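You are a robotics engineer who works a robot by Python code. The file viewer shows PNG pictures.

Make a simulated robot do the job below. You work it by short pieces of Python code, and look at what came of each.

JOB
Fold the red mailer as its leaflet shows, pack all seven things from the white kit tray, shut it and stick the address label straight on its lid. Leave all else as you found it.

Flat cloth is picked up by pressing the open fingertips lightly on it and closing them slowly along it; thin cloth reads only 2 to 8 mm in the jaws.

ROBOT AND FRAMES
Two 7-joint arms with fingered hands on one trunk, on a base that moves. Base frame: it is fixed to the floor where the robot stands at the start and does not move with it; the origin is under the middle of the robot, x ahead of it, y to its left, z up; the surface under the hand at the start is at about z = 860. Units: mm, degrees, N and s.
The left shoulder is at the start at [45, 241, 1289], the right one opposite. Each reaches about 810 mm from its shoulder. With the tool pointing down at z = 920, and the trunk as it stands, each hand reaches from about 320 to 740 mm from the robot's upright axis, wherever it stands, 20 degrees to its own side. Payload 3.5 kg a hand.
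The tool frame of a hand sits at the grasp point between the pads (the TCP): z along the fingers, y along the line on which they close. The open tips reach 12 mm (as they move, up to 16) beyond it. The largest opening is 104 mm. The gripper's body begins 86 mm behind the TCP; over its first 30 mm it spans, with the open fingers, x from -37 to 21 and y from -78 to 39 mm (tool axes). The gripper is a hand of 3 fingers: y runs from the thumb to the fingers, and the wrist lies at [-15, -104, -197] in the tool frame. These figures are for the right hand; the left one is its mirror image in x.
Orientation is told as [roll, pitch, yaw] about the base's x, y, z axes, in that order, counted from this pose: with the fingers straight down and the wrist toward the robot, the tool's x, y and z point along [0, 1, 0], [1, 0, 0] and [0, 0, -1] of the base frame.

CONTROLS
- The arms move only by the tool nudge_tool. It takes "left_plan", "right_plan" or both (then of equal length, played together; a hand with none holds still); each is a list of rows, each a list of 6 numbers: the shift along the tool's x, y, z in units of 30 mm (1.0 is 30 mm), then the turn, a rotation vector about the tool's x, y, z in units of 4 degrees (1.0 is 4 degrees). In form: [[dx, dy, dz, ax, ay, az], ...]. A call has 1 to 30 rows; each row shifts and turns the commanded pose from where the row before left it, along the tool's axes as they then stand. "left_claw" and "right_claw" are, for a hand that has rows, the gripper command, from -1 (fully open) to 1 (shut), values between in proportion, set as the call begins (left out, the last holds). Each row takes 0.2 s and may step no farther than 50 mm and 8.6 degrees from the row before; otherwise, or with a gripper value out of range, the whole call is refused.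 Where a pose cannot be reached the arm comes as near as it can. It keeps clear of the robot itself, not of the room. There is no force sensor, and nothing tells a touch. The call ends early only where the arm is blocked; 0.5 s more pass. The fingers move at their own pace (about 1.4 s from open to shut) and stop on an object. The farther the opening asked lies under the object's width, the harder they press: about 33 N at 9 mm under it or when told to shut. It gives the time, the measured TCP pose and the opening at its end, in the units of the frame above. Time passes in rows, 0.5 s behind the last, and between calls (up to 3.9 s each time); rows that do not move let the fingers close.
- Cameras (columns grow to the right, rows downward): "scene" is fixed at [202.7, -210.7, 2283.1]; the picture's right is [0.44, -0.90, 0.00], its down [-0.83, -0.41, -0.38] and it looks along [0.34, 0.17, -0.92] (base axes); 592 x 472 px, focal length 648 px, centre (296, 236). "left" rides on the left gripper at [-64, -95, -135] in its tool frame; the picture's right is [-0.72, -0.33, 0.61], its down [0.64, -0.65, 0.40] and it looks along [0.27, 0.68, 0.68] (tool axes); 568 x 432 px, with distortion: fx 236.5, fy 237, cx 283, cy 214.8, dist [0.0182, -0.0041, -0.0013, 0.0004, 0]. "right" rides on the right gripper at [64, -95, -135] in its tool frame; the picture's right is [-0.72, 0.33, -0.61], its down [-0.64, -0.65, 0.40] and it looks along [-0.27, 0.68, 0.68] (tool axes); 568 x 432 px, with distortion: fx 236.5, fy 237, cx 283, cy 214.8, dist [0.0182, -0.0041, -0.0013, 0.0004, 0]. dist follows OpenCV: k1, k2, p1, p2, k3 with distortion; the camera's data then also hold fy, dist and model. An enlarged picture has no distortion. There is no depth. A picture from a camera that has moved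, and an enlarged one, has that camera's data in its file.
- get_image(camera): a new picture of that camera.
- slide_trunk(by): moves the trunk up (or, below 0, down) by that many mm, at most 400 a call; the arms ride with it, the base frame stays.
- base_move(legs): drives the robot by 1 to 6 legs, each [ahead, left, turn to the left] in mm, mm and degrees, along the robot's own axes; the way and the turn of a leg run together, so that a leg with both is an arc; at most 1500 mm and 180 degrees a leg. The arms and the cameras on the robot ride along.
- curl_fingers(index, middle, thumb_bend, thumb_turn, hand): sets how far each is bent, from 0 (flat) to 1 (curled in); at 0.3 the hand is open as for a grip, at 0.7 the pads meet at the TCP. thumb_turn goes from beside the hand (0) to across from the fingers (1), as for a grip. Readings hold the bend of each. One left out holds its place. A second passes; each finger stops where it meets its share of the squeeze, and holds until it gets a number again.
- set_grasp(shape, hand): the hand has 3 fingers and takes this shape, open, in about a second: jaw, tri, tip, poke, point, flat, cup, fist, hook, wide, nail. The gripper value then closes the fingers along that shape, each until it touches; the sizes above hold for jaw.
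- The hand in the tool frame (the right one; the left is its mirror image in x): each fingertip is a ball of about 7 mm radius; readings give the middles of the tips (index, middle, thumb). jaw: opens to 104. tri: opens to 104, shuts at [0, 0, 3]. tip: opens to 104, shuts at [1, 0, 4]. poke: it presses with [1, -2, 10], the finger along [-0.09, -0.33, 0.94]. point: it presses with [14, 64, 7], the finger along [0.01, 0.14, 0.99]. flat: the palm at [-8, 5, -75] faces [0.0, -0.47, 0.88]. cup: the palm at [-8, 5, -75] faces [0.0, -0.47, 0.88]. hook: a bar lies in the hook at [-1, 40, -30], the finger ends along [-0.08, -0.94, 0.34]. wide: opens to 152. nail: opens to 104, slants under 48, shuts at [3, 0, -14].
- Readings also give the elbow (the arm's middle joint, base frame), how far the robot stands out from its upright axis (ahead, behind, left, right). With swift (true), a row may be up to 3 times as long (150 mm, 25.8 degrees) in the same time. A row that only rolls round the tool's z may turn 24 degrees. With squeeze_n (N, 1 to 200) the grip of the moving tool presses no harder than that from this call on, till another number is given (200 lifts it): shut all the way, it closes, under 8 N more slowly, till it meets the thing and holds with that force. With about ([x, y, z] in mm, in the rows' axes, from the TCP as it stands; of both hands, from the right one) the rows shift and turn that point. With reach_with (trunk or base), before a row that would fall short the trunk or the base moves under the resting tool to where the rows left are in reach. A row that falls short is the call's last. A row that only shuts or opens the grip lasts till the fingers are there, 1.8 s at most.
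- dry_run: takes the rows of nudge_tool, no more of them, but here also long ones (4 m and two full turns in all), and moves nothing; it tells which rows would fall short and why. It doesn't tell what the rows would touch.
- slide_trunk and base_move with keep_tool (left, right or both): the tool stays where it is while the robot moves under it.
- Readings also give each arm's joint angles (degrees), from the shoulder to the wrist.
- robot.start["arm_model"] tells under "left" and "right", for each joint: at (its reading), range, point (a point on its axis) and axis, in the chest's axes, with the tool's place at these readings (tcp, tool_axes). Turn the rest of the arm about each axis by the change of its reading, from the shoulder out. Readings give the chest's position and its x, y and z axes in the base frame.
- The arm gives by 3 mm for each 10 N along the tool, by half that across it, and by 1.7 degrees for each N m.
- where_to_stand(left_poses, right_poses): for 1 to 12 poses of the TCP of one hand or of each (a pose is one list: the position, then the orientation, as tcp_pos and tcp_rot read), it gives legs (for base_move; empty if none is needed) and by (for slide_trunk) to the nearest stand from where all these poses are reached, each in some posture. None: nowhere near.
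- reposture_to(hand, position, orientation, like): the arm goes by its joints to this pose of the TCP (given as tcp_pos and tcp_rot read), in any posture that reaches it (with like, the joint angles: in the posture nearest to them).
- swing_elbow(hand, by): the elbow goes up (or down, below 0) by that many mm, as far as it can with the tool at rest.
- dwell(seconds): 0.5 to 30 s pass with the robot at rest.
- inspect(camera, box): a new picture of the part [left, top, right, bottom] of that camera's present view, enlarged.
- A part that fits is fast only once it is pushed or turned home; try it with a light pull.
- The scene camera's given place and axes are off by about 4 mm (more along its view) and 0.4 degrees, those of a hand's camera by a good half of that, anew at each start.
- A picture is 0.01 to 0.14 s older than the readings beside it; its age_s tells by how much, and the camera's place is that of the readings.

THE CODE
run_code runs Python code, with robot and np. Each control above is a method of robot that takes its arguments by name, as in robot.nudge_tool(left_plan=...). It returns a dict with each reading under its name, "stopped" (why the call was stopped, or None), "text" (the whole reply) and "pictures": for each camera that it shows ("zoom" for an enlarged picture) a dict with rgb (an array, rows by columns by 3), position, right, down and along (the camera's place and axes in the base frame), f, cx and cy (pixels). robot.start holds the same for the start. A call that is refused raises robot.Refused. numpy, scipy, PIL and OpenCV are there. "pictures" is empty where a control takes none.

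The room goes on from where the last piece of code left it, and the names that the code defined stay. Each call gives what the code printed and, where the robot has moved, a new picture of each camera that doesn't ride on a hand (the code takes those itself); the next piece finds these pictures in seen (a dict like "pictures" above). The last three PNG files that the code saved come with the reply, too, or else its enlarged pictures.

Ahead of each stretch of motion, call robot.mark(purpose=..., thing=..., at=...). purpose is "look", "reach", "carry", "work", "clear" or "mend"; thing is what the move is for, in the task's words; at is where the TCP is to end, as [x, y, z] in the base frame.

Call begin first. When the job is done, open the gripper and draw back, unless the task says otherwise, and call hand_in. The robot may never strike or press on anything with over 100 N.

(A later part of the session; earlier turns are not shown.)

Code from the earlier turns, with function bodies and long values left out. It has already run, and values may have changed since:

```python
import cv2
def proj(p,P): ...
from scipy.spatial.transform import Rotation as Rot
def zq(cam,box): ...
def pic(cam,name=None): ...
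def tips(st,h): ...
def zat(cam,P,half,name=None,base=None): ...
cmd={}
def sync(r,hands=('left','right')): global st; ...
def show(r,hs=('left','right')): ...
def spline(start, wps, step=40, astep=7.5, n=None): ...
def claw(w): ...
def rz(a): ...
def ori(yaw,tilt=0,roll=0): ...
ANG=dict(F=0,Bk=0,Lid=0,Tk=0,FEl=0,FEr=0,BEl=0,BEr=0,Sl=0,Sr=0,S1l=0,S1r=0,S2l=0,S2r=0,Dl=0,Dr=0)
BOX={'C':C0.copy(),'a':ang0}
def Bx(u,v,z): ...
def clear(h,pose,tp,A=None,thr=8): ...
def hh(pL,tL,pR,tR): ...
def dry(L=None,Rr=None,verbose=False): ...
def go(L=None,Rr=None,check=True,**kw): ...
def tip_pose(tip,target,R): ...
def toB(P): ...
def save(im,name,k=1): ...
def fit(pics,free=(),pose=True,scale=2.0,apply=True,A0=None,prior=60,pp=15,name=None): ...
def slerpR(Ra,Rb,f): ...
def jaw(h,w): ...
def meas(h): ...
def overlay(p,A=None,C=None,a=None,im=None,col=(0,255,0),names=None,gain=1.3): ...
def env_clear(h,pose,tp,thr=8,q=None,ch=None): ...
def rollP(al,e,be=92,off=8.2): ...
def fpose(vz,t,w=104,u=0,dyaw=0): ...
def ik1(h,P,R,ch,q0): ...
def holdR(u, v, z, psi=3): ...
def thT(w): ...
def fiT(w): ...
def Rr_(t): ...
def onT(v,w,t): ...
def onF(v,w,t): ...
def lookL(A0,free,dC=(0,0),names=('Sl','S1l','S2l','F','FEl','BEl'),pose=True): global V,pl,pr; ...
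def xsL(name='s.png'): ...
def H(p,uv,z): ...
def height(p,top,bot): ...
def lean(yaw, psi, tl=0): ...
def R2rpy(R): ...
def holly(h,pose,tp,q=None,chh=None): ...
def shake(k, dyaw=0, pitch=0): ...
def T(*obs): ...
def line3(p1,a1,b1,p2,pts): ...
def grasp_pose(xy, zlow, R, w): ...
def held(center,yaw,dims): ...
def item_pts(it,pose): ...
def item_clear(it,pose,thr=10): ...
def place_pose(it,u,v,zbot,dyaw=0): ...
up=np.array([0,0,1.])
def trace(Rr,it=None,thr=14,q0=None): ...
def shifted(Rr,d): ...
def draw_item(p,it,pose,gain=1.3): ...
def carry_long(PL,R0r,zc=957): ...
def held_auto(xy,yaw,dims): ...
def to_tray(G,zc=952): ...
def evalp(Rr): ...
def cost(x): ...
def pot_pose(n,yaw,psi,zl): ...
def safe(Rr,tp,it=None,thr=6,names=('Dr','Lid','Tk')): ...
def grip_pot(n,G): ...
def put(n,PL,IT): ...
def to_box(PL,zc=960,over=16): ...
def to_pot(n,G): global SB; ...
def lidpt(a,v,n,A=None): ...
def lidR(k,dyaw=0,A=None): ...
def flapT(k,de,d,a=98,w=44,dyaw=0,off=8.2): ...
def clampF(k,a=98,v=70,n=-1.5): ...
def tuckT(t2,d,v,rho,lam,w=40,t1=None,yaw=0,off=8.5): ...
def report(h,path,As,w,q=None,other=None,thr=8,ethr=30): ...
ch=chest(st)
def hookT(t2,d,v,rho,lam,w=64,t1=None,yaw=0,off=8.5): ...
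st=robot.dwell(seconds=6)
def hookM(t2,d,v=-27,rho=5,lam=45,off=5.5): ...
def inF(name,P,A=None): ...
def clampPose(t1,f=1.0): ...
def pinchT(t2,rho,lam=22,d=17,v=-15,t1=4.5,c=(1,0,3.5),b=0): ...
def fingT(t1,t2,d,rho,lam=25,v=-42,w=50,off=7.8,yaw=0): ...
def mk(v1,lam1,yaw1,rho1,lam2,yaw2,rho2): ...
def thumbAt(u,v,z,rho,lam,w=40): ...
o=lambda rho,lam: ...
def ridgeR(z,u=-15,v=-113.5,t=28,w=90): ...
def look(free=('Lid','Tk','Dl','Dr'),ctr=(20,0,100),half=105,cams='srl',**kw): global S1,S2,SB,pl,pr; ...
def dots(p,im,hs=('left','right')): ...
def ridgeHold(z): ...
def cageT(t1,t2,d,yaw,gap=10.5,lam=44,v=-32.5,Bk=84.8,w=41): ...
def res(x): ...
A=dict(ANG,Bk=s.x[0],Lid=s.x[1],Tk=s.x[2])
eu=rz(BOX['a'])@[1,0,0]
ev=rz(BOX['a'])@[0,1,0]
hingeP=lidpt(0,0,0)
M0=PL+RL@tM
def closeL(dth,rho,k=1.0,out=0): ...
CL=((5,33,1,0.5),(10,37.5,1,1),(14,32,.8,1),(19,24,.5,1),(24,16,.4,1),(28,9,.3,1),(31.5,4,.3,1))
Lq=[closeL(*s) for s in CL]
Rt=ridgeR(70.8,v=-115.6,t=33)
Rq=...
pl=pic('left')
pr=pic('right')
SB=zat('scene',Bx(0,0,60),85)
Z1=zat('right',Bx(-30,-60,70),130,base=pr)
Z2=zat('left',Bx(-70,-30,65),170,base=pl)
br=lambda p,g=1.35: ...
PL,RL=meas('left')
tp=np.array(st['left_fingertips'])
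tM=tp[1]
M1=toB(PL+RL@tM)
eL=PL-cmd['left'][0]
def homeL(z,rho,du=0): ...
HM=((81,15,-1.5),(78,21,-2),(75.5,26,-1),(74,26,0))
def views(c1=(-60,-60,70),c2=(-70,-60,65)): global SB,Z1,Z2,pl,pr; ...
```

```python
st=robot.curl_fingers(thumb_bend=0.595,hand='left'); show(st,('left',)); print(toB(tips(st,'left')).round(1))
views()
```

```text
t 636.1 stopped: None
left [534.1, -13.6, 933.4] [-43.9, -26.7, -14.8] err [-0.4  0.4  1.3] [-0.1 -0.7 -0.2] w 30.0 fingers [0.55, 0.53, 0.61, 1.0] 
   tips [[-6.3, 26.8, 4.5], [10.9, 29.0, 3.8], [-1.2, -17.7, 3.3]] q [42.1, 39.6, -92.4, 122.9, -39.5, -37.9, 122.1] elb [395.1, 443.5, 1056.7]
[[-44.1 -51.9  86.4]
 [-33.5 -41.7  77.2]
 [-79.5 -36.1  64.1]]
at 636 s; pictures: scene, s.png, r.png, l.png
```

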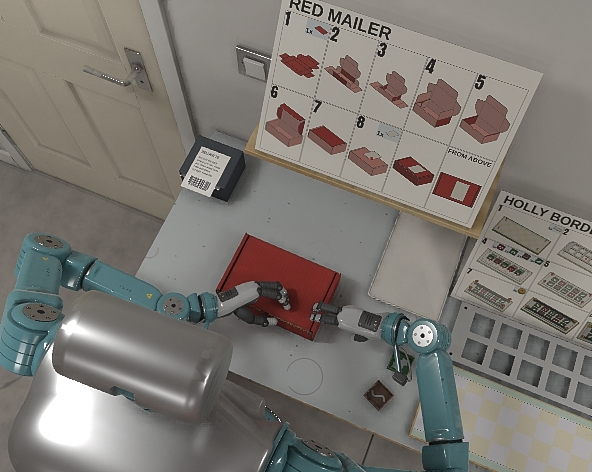

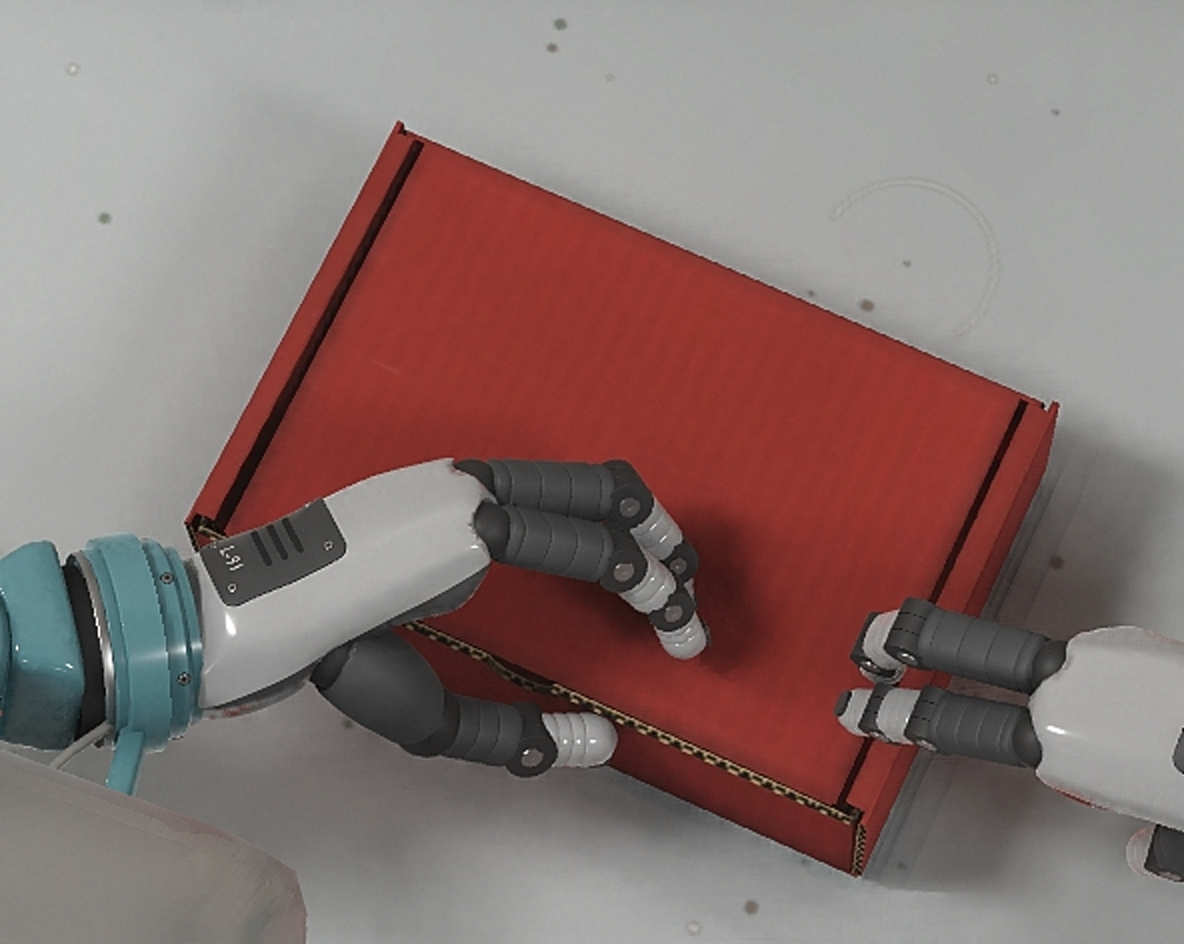

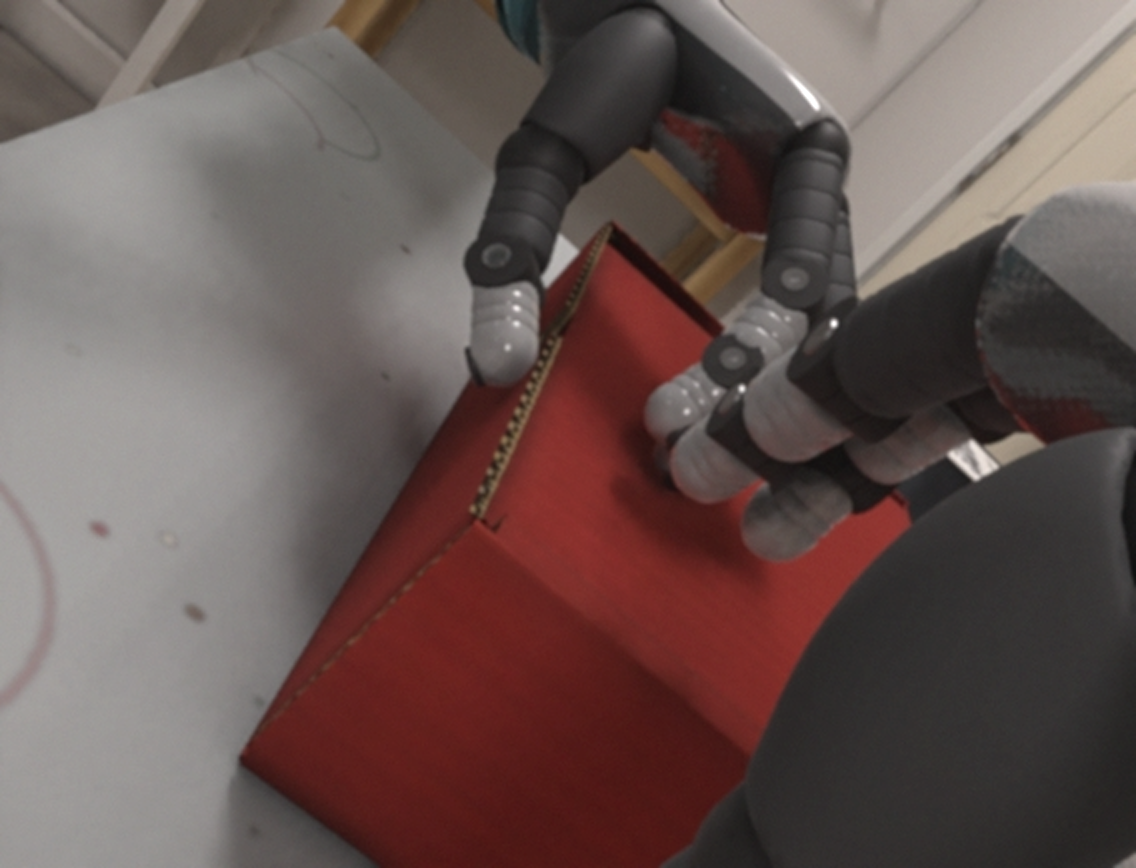

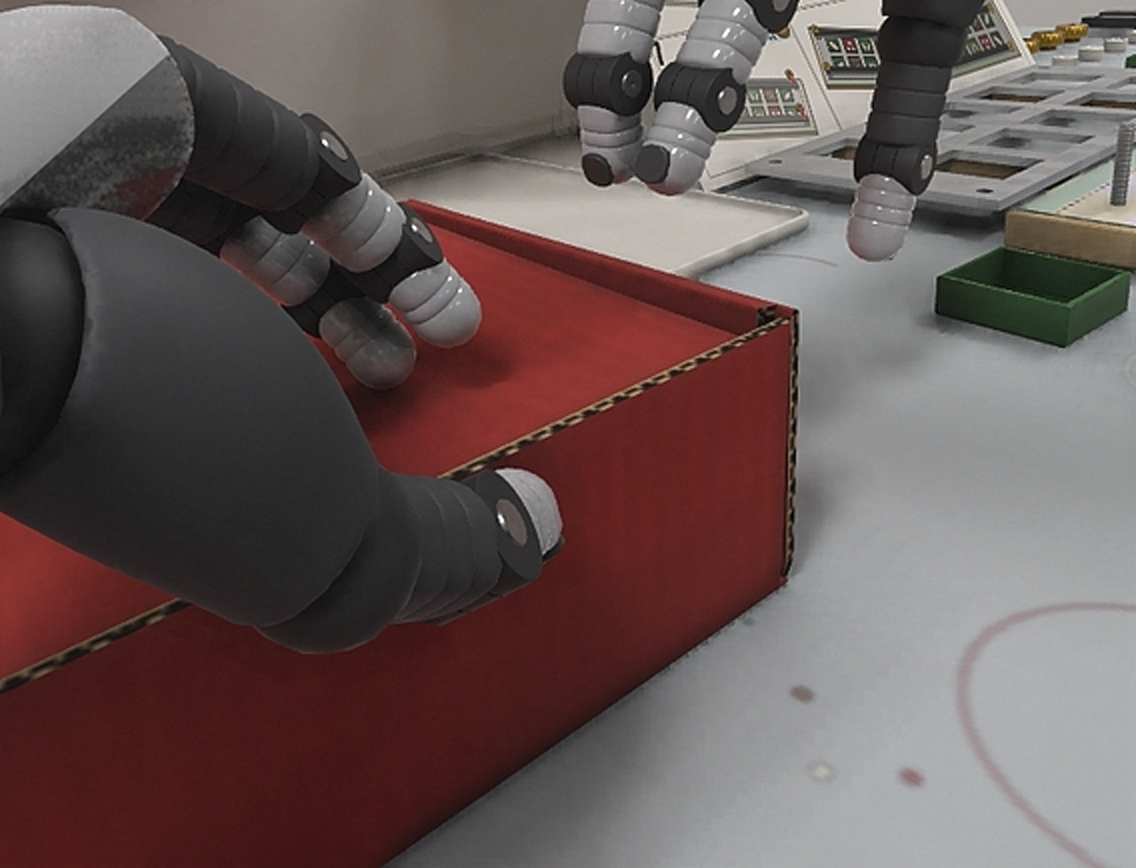

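```python
robot.mark(purpose='work',thing='hold the lid of the mailer shut till its crease sets',at=[float(x) for x in cmd['left'][0].round()])
for _ in range(4): st=robot.dwell(seconds=30)
show(st,('left',))
ZL=zat('scene',np.array([770,292,935.]),42); save(br(ZL,1.15),'a.png',2)
ZF_=zq('scene',[425,155,490,215]); save(br(ZF_,1.2),'b.png',2)
ZS=zat('scene',Bx(0,0,60),85); save(br(ZS),'c.png',2)
```

```text
t 756.1 stopped: None
left [534.7, -13.2, 932.7] [-43.9, -26.7, -14.8] err [0.2 0.8 0.6] [-0.1 -0.7 -0.2] w 35.1 fingers [0.55, 0.53, 0.6, 1.0] 
   tips [[-6.3, 26.8, 4.5], [10.9, 29.0, 3.8], [0.2, -23.1, 3.3]] q [42.1, 39.6, -92.4, 122.9, -39.5, -37.9, 122.1] elb [395.1, 443.5, 1056.7]
at 756 s; pictures: scene, a.png, b.png, c.png
```

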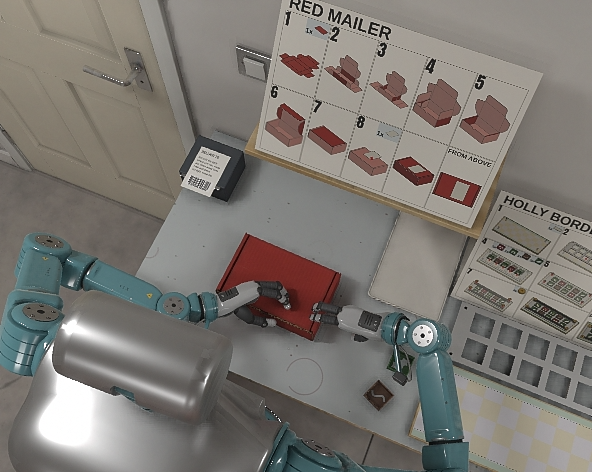

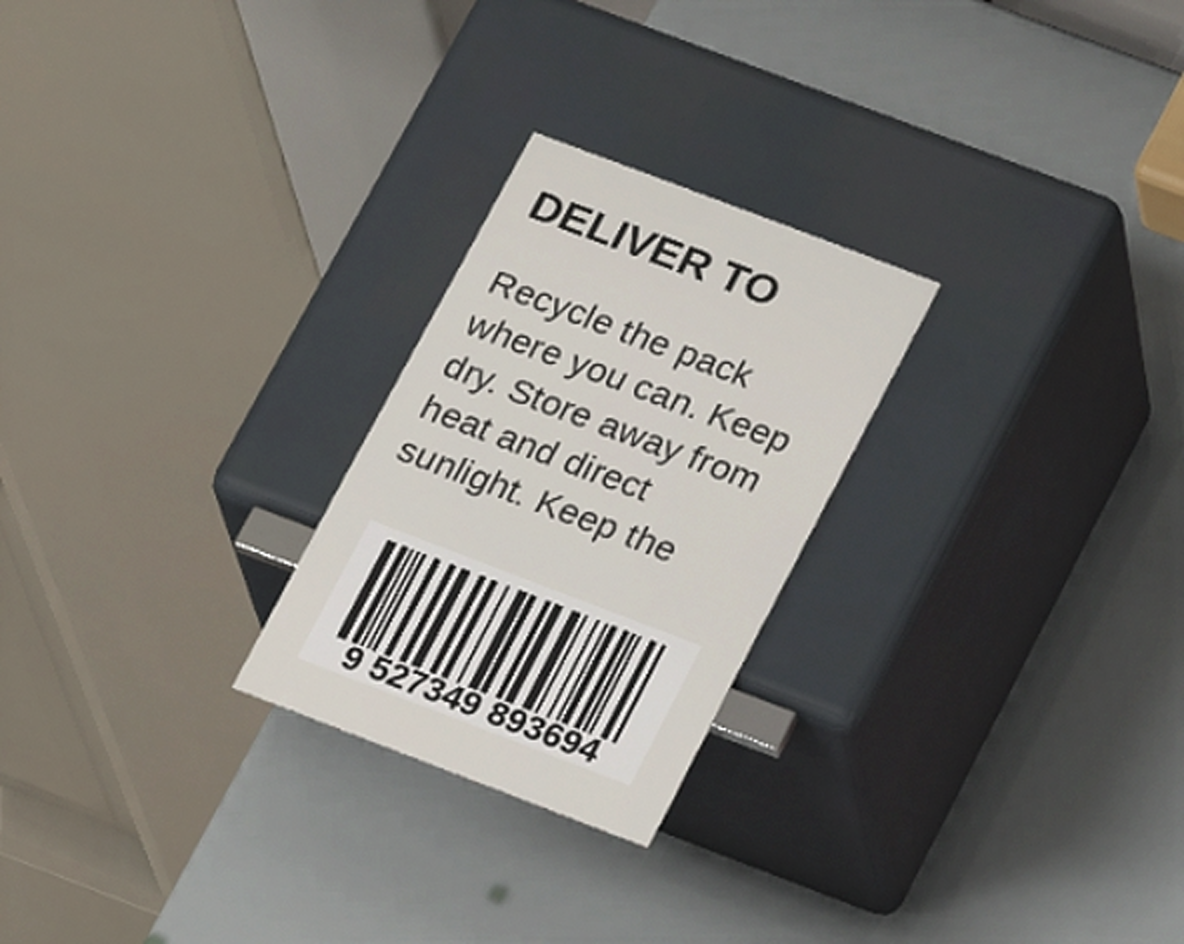

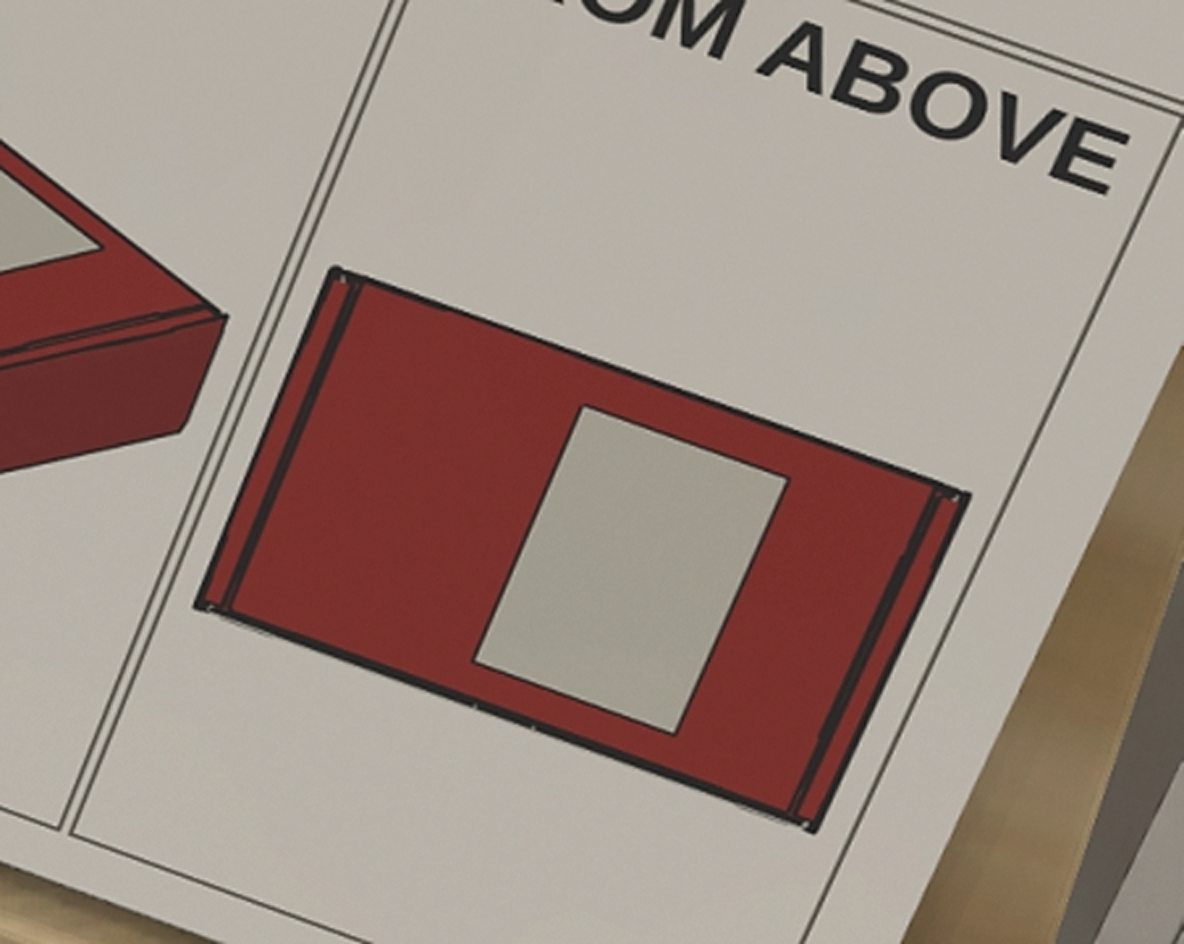

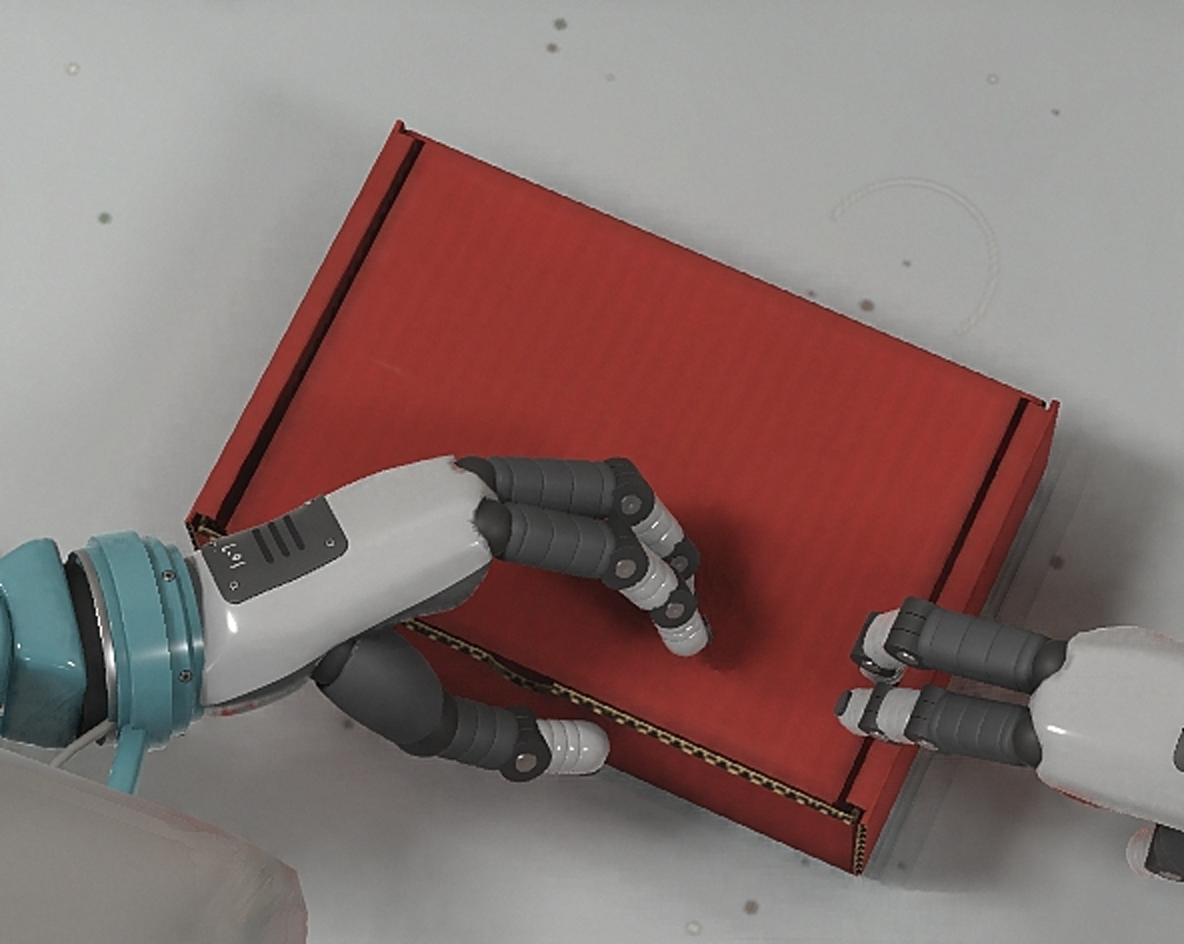

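```python
Hm=cv2.getPerspectiveTransform(np.float32([(333,266),(971,495),(814,833),(194,606)]),np.float32([(76,117.7),(76,-117.7),(-76,-117.7),(-76,117.7)]))
lc_=cv2.perspectiveTransform(np.float32([[(584,405),(790,479),(676,735),(473,661)]]),Hm)[0]; print(lc_.round(1),lc_.mean(0).round(1))
uvL=[(534,132),(942,284),(649,849),(233,686)]
for z in (930,934,938):
    LC=np.array([H(ZL,uv,z) for uv in uvL]); print(z,LC[:,:2].round(1).tolist(),[np.linalg.norm(LC[i]-LC[i-1]).round(1) for i in range(4)],np.degrees(np.arctan2(*(LC[0]+LC[1]-LC[2]-LC[3])[1::-1])).round(2))
print('bar',[H(ZL,uv,930).round(1) for uv in ((236,545),(779,757),(796,712))],'disp front top',[H(ZL,uv,932).round(1) for uv in ((216,478),(858,712))],'foot',H(ZL,(893,912),860).round(1))
BC=np.array([H(ZS,uv,934) for uv in ((400,121),(1059,402),(862,815),(186,522))]); print(BC.round(1),BC.mean(0).round(1),np.degrees(np.arctan2(*(BC[0]+BC[1]-BC[2]-BC[3])[1::-1])).round(2),np.degrees(np.arctan2(*(BC[0]+BC[3]-BC[2]-BC[1])[1::-1])).round(2)-90)
```

```text
[[ 57.5  17.7]
 [ 57.5 -58.4]
 [-57.3 -58.8]
 [-57.3  17.8]] [  0.1 -20.5]
930 [[826.2, 336.6], [830.9, 260.3], [716.0, 253.1], [711.8, 329.6]] [np.float64(114.6), np.float64(76.5), np.float64(115.1), np.float64(76.6)] 3.55
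934 [[824.4, 335.0], [829.0, 258.9], [714.5, 251.7], [710.3, 328.0]] [np.float64(114.3), np.float64(76.3), np.float64(114.8), np.float64(76.4)] 3.55
938 [[822.6, 333.4], [827.2, 257.5], [713.0, 250.4], [708.8, 326.4]] [np.float64(113.9), np.float64(76.1), np.float64(114.5), np.float64(76.1)] 3.55
bar [array([734.9, 342.4, 930. ]), array([740.3, 242. , 930. ]), array([748.8, 243.5, 930. ])] disp front top [array([743.7, 350.9, 932. ]), array([752.6, 233.6, 932. ])] foot [750.4 233.5 860. ]
[[673.3 135.4 934. ]
 [679.9 -97.6 934. ]
 [531.4 -99.1 934. ]
 [522.6 131.8 934. ]] [601.8  17.6 934. ] 0.96 1.9000000000000057
at 756 s; pictures: none, as the robot has not moved
```

```python
BOX['C']=np.array([601.5,18.0]); BOX['a']=1.5; ANG.update(F=90,Bk=90,Lid=92,Tk=88)
S1=zq('scene',[195,215,300,310]); S2=zq('scene',[265,250,365,350]); pl=pic('left'); pr=pic('right')
A,C,a=fit([S1,S2,ZS],free=(),apply=False,scale=1.0)
A,C,a=fit([S1,S2,ZS,pl,pr],free=(),apply=True,scale=1.0)
nm2=['Lid','F','S1l','S1r','Sr','Sl','base']
save(overlay(ZS,A,C,a,gain=1.3,names=nm2),'s.png',2); save(overlay(pr,A,C,a,gain=1.3,names=nm2),'r.png',2); save(overlay(pl,A,C,a,gain=1.3,names=nm2),'l.png',2)
```

```text
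fit C [602.   19.3] a 1.49 {} med 0.23 in 0.71
fit C [601.8  16.2] a 1.52 {} med 0.54 in 0.77
at 756 s; pictures: s.png, r.png, l.png
```

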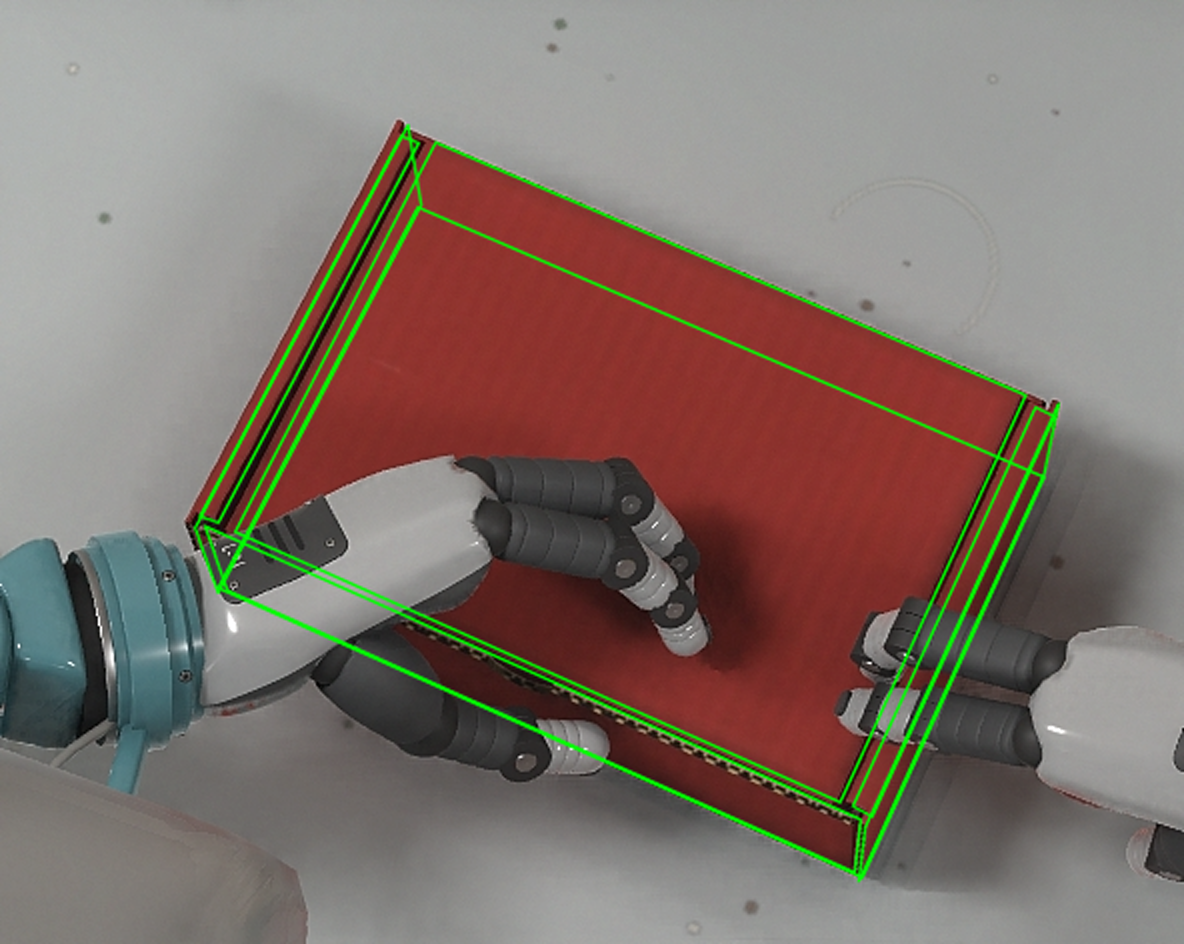

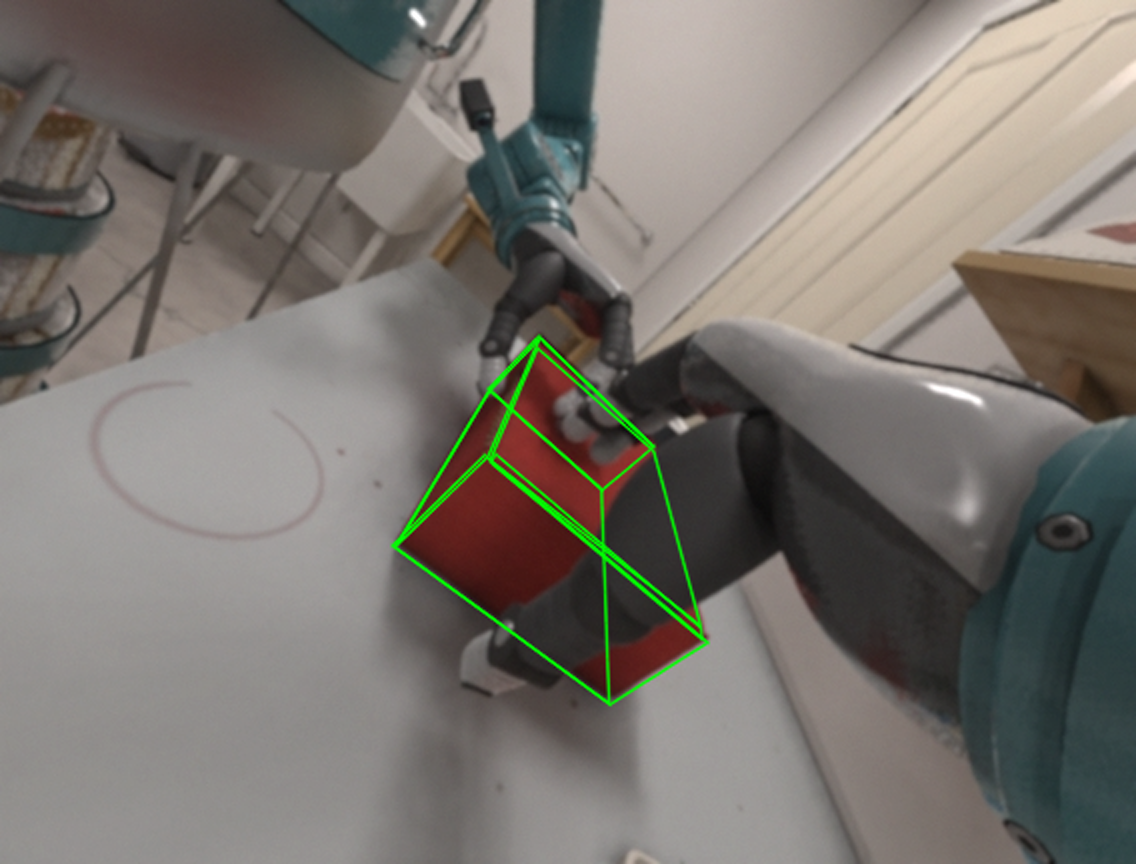

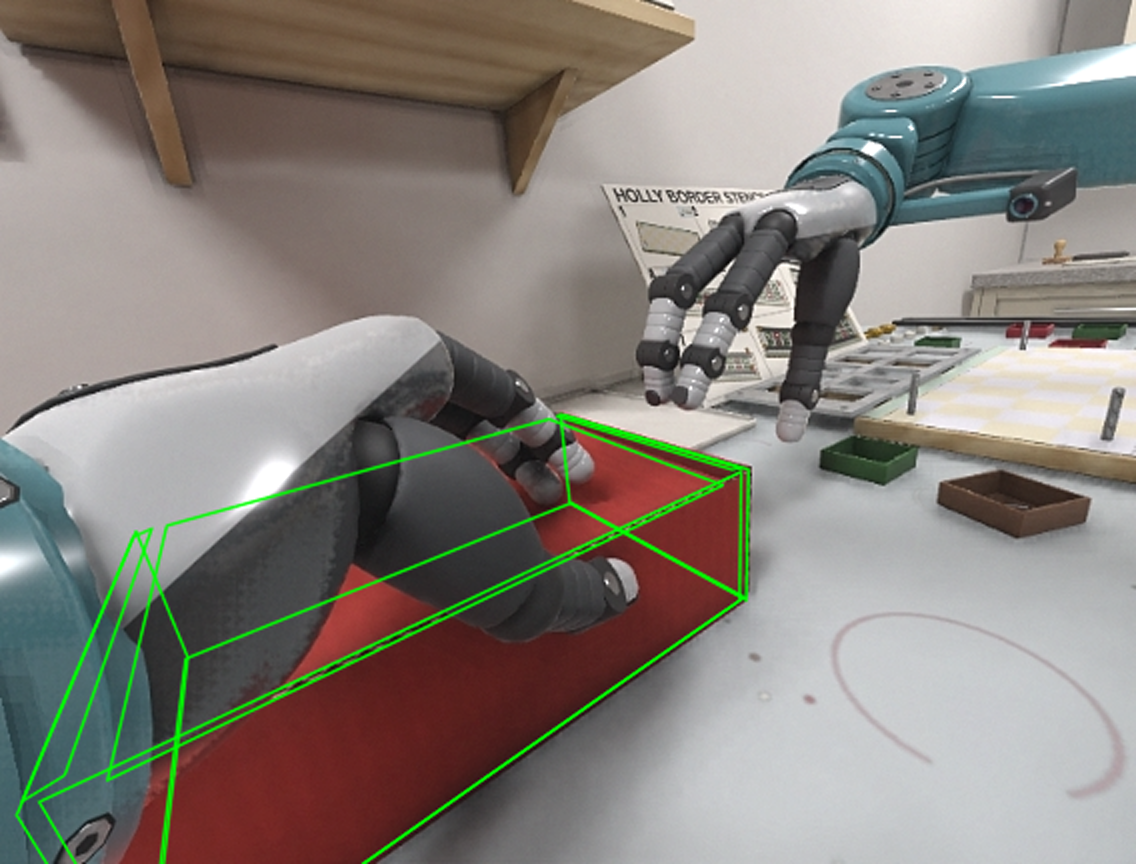

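```python
BOX['C']=np.array([601.6,17.6]); BOX['a']=1.5; eu=rz(BOX['a'])@[1,0,0]; ev=rz(BOX['a'])@[0,1,0]
LY=3.55; lx=rz(LY)@[1,0,0]; NE=np.array([712.6,290.0,933.5])
cP=np.array([1.5,0,3.3])
GL=tip_pose(cP,NE+lx*13,ori(LY,66))
PLc=tip_pose(cP,Bx(-44.3,-20.5,89),ori(BOX['a'],66))
def pinR(u,v,z,yaw=65,t=20,w=50): return tip_pose(fiT(w),Bx(u,v,z),ori(BOX['a']+yaw,t))
P6=lambda p:[float(x) for x in np.r_[p[0],R2rpy(p[1])]]
print(robot.where_to_stand(left_poses=[P6(GL)])['text'])
print(robot.where_to_stand(left_poses=[P6(PLc),P6((PLc[0]-eu*45,PLc[1])),P6((PLc[0]+up*50,PLc[1]))],right_poses=[P6(pinR(47,-20,80)),P6(pinR(-45,-20,78))])['text'])
print(ch)
q,e=ik1('left',GL[0],GL[1],ch,[0,30,-20,100,0,20,0]); print(q.round(),e,env_clear('left',GL,jaw('left',24),thr=25,q=q,ch=ch))
print(hh(PLc,jaw('left',2),pinR(47,-20,82),jaw('right',50)),clear('left',PLc,jaw('left',2),thr=10))
```

```text
legs: []
by: 0.0
legs: [[-75.0, 0.0, 0.0]]
by: 0.0
(array([ 227. ,   30.1, 1261.4]), array([[ 1.  , -0.  ,  0.09],
       [ 0.  ,  1.  ,  0.  ],
       [-0.09, -0.  ,  1.  ]]))
[ -5.   6.  -2.  98.  28.  17. -23.] 0.00791270866191879 disp-tipI:13.7 disp-tipM:13.7 disp-tipT:20.3 label-finger:24.7 label-tipI:6.6 label-tipM:6.6 label-thumb:9.9 label-tipT:7.7 table-wrist:17.0 table-cam:14.1 table-arm:13.6
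(52, 'finger', 'palm') F-thumb:3.3 Lid-thumb:8.2 Lid-tipT:8.1 Tk-thumb:8.7
at 756 s; pictures: scene
```

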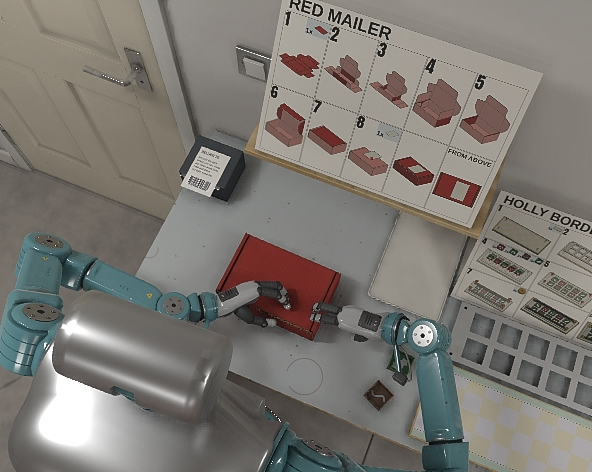

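```python
P,R=cmd['left']
Lq=[(P+up*3-eu*1.5,R),(P+up*10-eu*5,R),(P+up*24-eu*8,R)]
robot.mark(purpose='clear',thing='lid of the mailer',at=[float(x) for x in Lq[-1][0].round()])
go(Lq,None,lc=claw(42)); print(toB(tips(st,'left')).round(1))
views()
```

```text
t 757.1 stopped: None
left [526.6, -14.4, 953.7] [-43.9, -26.0, -14.7] err [ 0.1 -0.2 -2.4] [ 0.1 -0.  -0.1] w 39.2 jaw [0.54, 0.54, 0.56, 1.0] 
   tips [[-5.9, 27.9, 3.4], [11.7, 28.3, 3.8], [-0.4, -29.1, 2.8]] q [45.1, 40.3, -94.2, 128.0, -34.9, -42.2, 119.3] elb [404.0, 443.1, 1068.7]
[[ -54.3  -43.2  107.4]
 [ -45.2  -32.9   96.4]
 [-100.8  -25.1   79.4]]
at 757 s; pictures: scene, s.png, r.png, l.png
```

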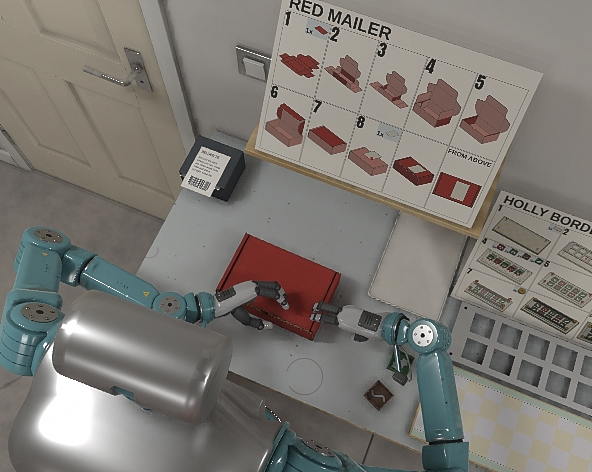

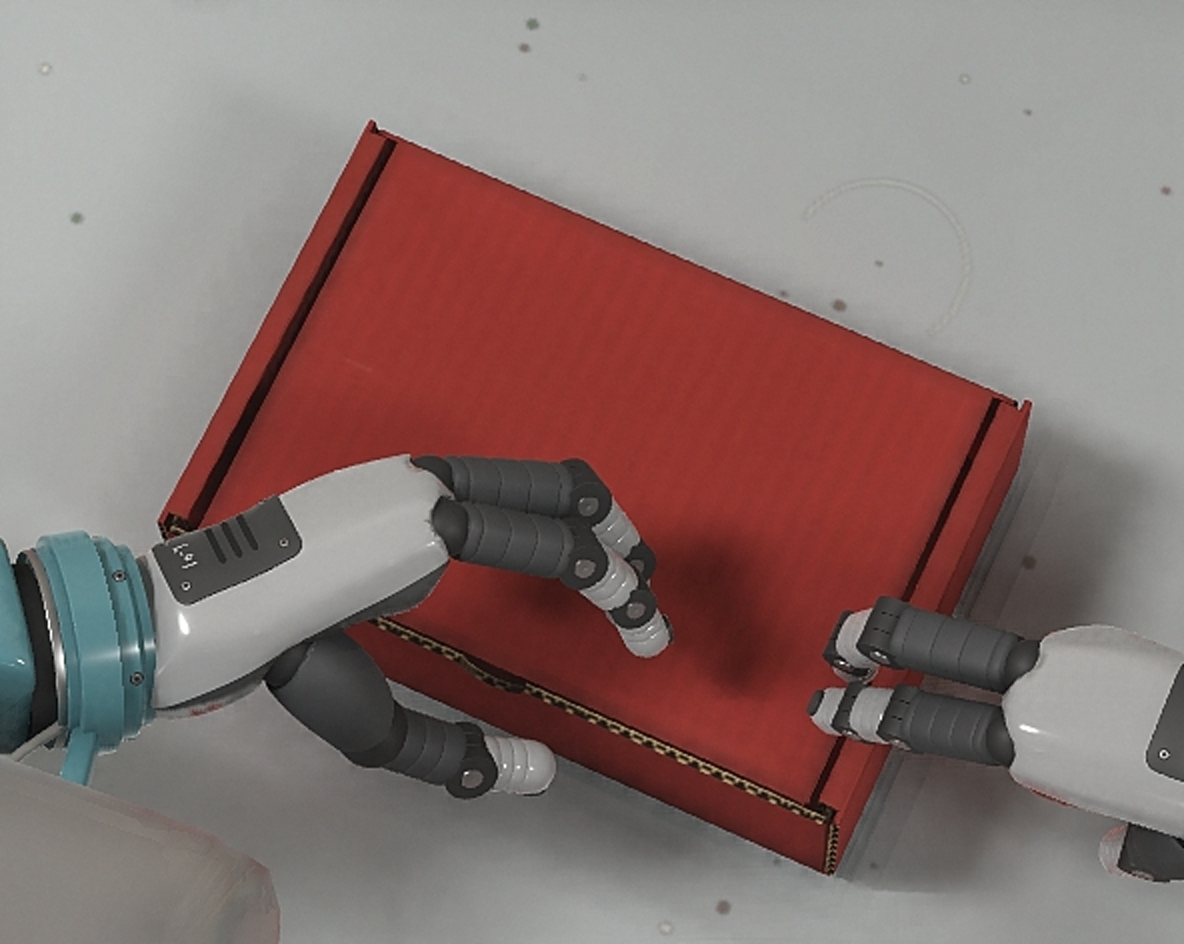

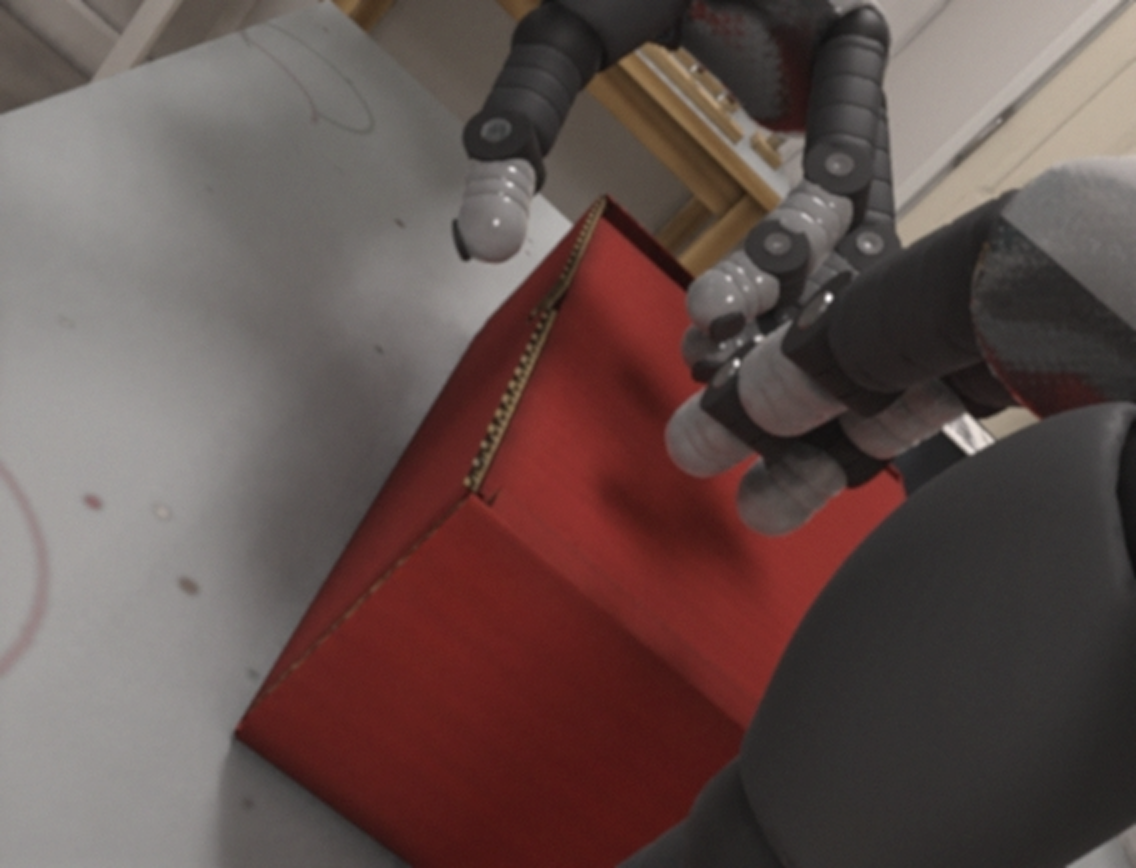

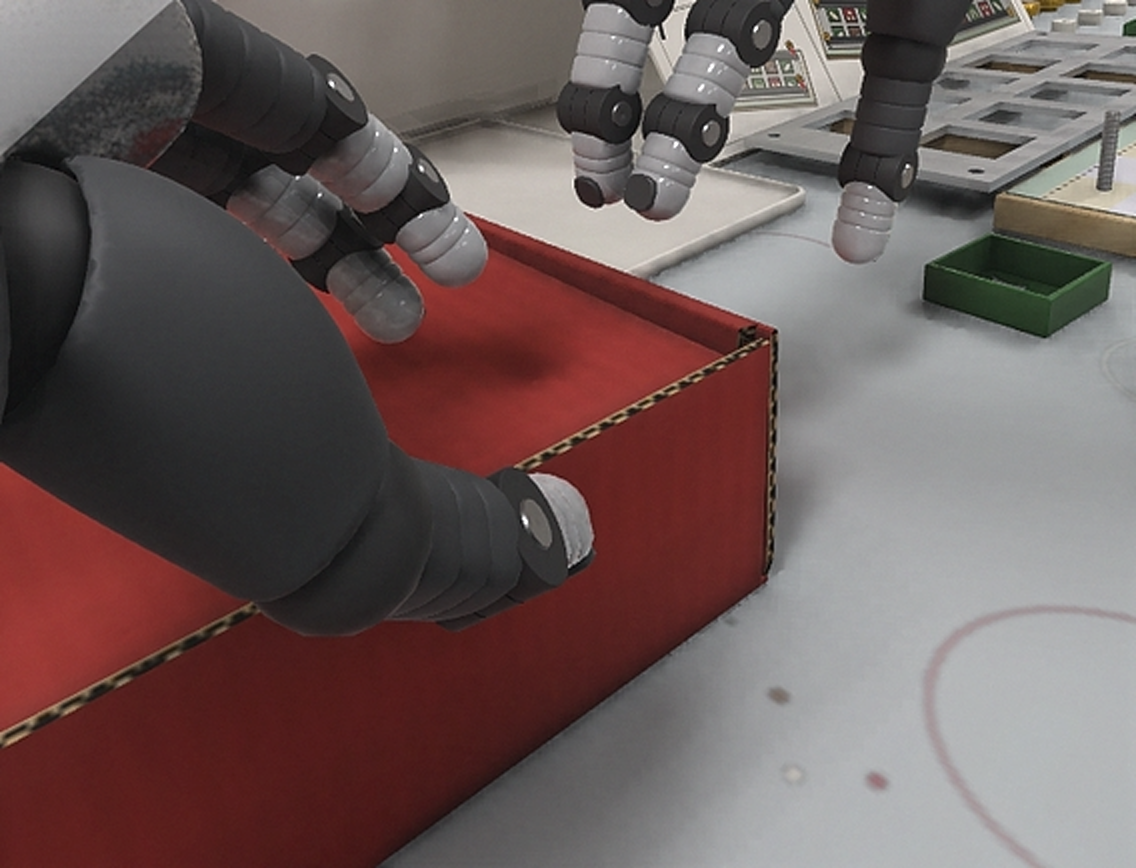

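```python
sync(st,('left',))
GL=tip_pose(cP,NE+lx*13,ori(LY,64)); pre=(GL[0]-lx*34+up*1,GL[1]); P,R=cmd['left']
wp=[(P+[4,45,32],slerpR(R,GL[1],0.12)),(np.array([585,190,990.]),slerpR(R,GL[1],0.55)),(np.array([648,278,948.]),slerpR(R,GL[1],0.93)),pre]
Lq=spline(cmd['left'],wp,step=40)
report('left',Lq,[ANG]*len(Lq),28,thr=15,ethr=18); print(dry(Lq+[GL],None,verbose=True))
```

```text
[-73.  -1. 120.] [ 46  45 -94 136 -34 -49 115] 0.0  |  | hh 77
[-67.  32. 127.] [ 45  50 -94 139 -38 -53 114] 0.0  |  | hh 110
[-57.  68. 128.] [ 43  55 -94 141 -44 -55 115] 0.0  |  | hh 147
[-44. 105. 129.] [ 42  60 -94 141 -49 -57 116] 0.0  |  | hh 185
[-28. 140. 130.] [ 41  64 -93 140 -54 -59 118] 0.0  |  | hh 222
[-13. 171. 130.] [ 40  66 -93 138 -58 -63 120] 0.0  |  | hh 256
[  2. 199. 125.] [ 39  66 -93 135 -62 -67 120] 0.0  |  | hh 282
[ 17. 226. 113.] [ 37  65 -92 130 -67 -71 122] 0.0  |  | hh 283
[ 35. 247.  98.] [ 36  62 -92 122 -70 -76 123] 0.0  |  | hh 283
[ 58. 261.  86.] [ 36  58 -91 115 -71 -79 123] 0.0  |  | hh 278
[ 94. 267.  76.] [ 38  52 -89 105 -70 -79 124] 0.0  | label-tipI:11.7 label-tipM:11.7 | hh 273
DRY: left hand would fall short: row 1, 2 (row 1: the arm would meet the robot's body; short by 12.0 mm and 2.0 degrees; another posture of the arm reaches the last pose; with reach_with the robot looks for a place from which the rows are in reach)
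left fingertips at the last pose, as now bent (base frame): [[738.0, 286.0, 960.0], [737.0, 304.0, 960.0], [712.0, 290.0, 909.0]]
False
at 757 s; pictures: scene
```

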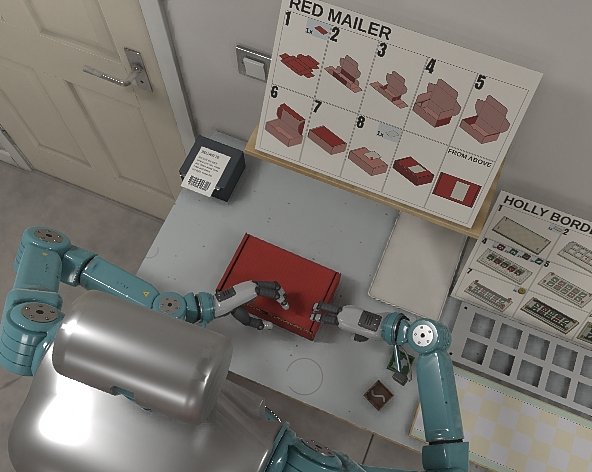

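```python
wp=[(P+[14,48,24],R),(np.array([585,150,990.]),slerpR(R,GL[1],0.25)),(np.array([625,245,975.]),slerpR(R,GL[1],0.65)),(np.array([660,283,945.]),slerpR(R,GL[1],0.95)),pre]
Lq=spline(cmd['left'],wp,step=40)
report('left',Lq,[ANG]*len(Lq),28,thr=15,ethr=18); print(dry(Lq+[GL],None,verbose=True))
```

```text
[-65.   3. 113.] [ 48  48 -93 132 -33 -39 121] 0.0  |  | hh 79
[-53.  38. 121.] [ 48  54 -92 134 -34 -37 122] 0.0  |  | hh 116
[-37.  76. 126.] [ 48  60 -90 136 -38 -37 124] 0.0  |  | hh 155
[-22. 113. 129.] [ 46  66 -89 136 -43 -37 126] 0.0  |  | hh 194
[ -8. 144. 130.] [ 45  69 -88 136 -48 -40 128] 0.0  |  | hh 227
[  3. 172. 127.] [ 43  71 -88 135 -53 -46 129] 0.0  |  | hh 258
[ 14. 198. 123.] [ 41  71 -88 133 -58 -52 129] 0.0  |  | hh 286
[ 25. 220. 117.] [ 39  70 -88 130 -62 -58 128] 0.0  |  | hh 298
[ 36. 237. 110.] [ 37  67 -88 127 -65 -64 126] 0.0  |  | hh 292
[ 46. 252. 100.] [ 35  63 -88 122 -68 -71 124] 0.0  |  | hh 287
[ 61. 262.  88.] [ 34  58 -88 115 -71 -76 123] 0.0  |  | hh 281
[ 94. 267.  76.] [ 36  52 -86 105 -71 -78 123] 0.0  | label-tipI:11.7 label-tipM:11.7 | hh 273
DRY: every row is in reach
left fingertips at the last pose, as now bent (base frame): [[738.0, 286.0, 960.0], [737.0, 304.0, 960.0], [712.0, 290.0, 909.0]]
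True
at 757 s; pictures: scene
```

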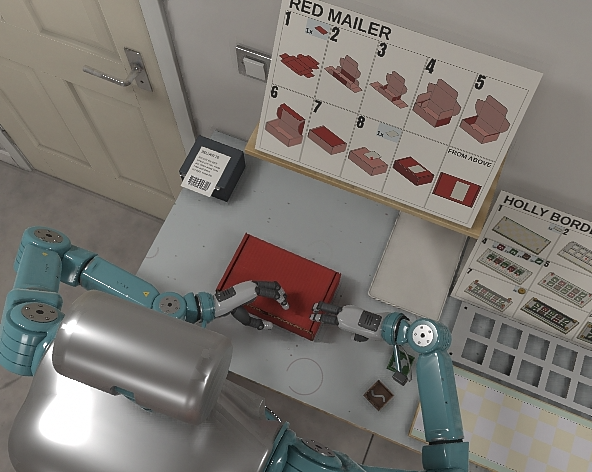

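```python
robot.mark(purpose='reach',thing='address label',at=[float(x) for x in GL[0].round()])
go(Lq,None,lc=claw(26)); print(tips(st,'left').round(1))
pl=pic('left'); Z2=zat('left',NE+lx*10,75,base=pl); ZL=zat('scene',np.array([750,292,935.]),42)
LC=np.array([H(ZL,(0,0),934)]*4) if False else np.array([[824.4,335.0,934],[829.0,258.9,934],[714.5,251.7,934],[710.3,328.0,934]])
def poly(p,P,im=None,col=(0,255,0)):
    im=br(p,1.15) if im is None else im; uv=proj(p,P).astype(np.float32); cv2.polylines(im,[np.int32(uv*16)],True,col,1,cv2.LINE_AA,4); return im
save(dots(pl,poly(pl,LC),('left',)),'a.png',2); save(dots(Z2,poly(Z2,LC),('left',)),'b.png',2); save(dots(ZL,poly(ZL,LC),('left',)),'c.png',2)
```

```text
t 760.0 stopped: None
left [688.5, 289.3, 938.1] [-0.5, -64.1, 3.9] err [-0.3  2.3  2.2] [-0.2 -0.1 -0.1] w 26.1 jaw [0.61, 0.6, 0.6, 1.0] 
   tips [[-5.9, 20.1, 4.0], [10.9, 20.1, 3.5], [-0.2, -21.7, 3.5]] q [34.3, 52.8, -84.4, 105.8, -71.6, -76.7, 123.1] elb [348.9, 494.0, 1080.5]
[[701.2 284.2 954.5]
 [699.7 301.  954.6]
 [682.2 288.6 917.1]]
at 760 s; pictures: scene, a.png, b.png, c.png
```

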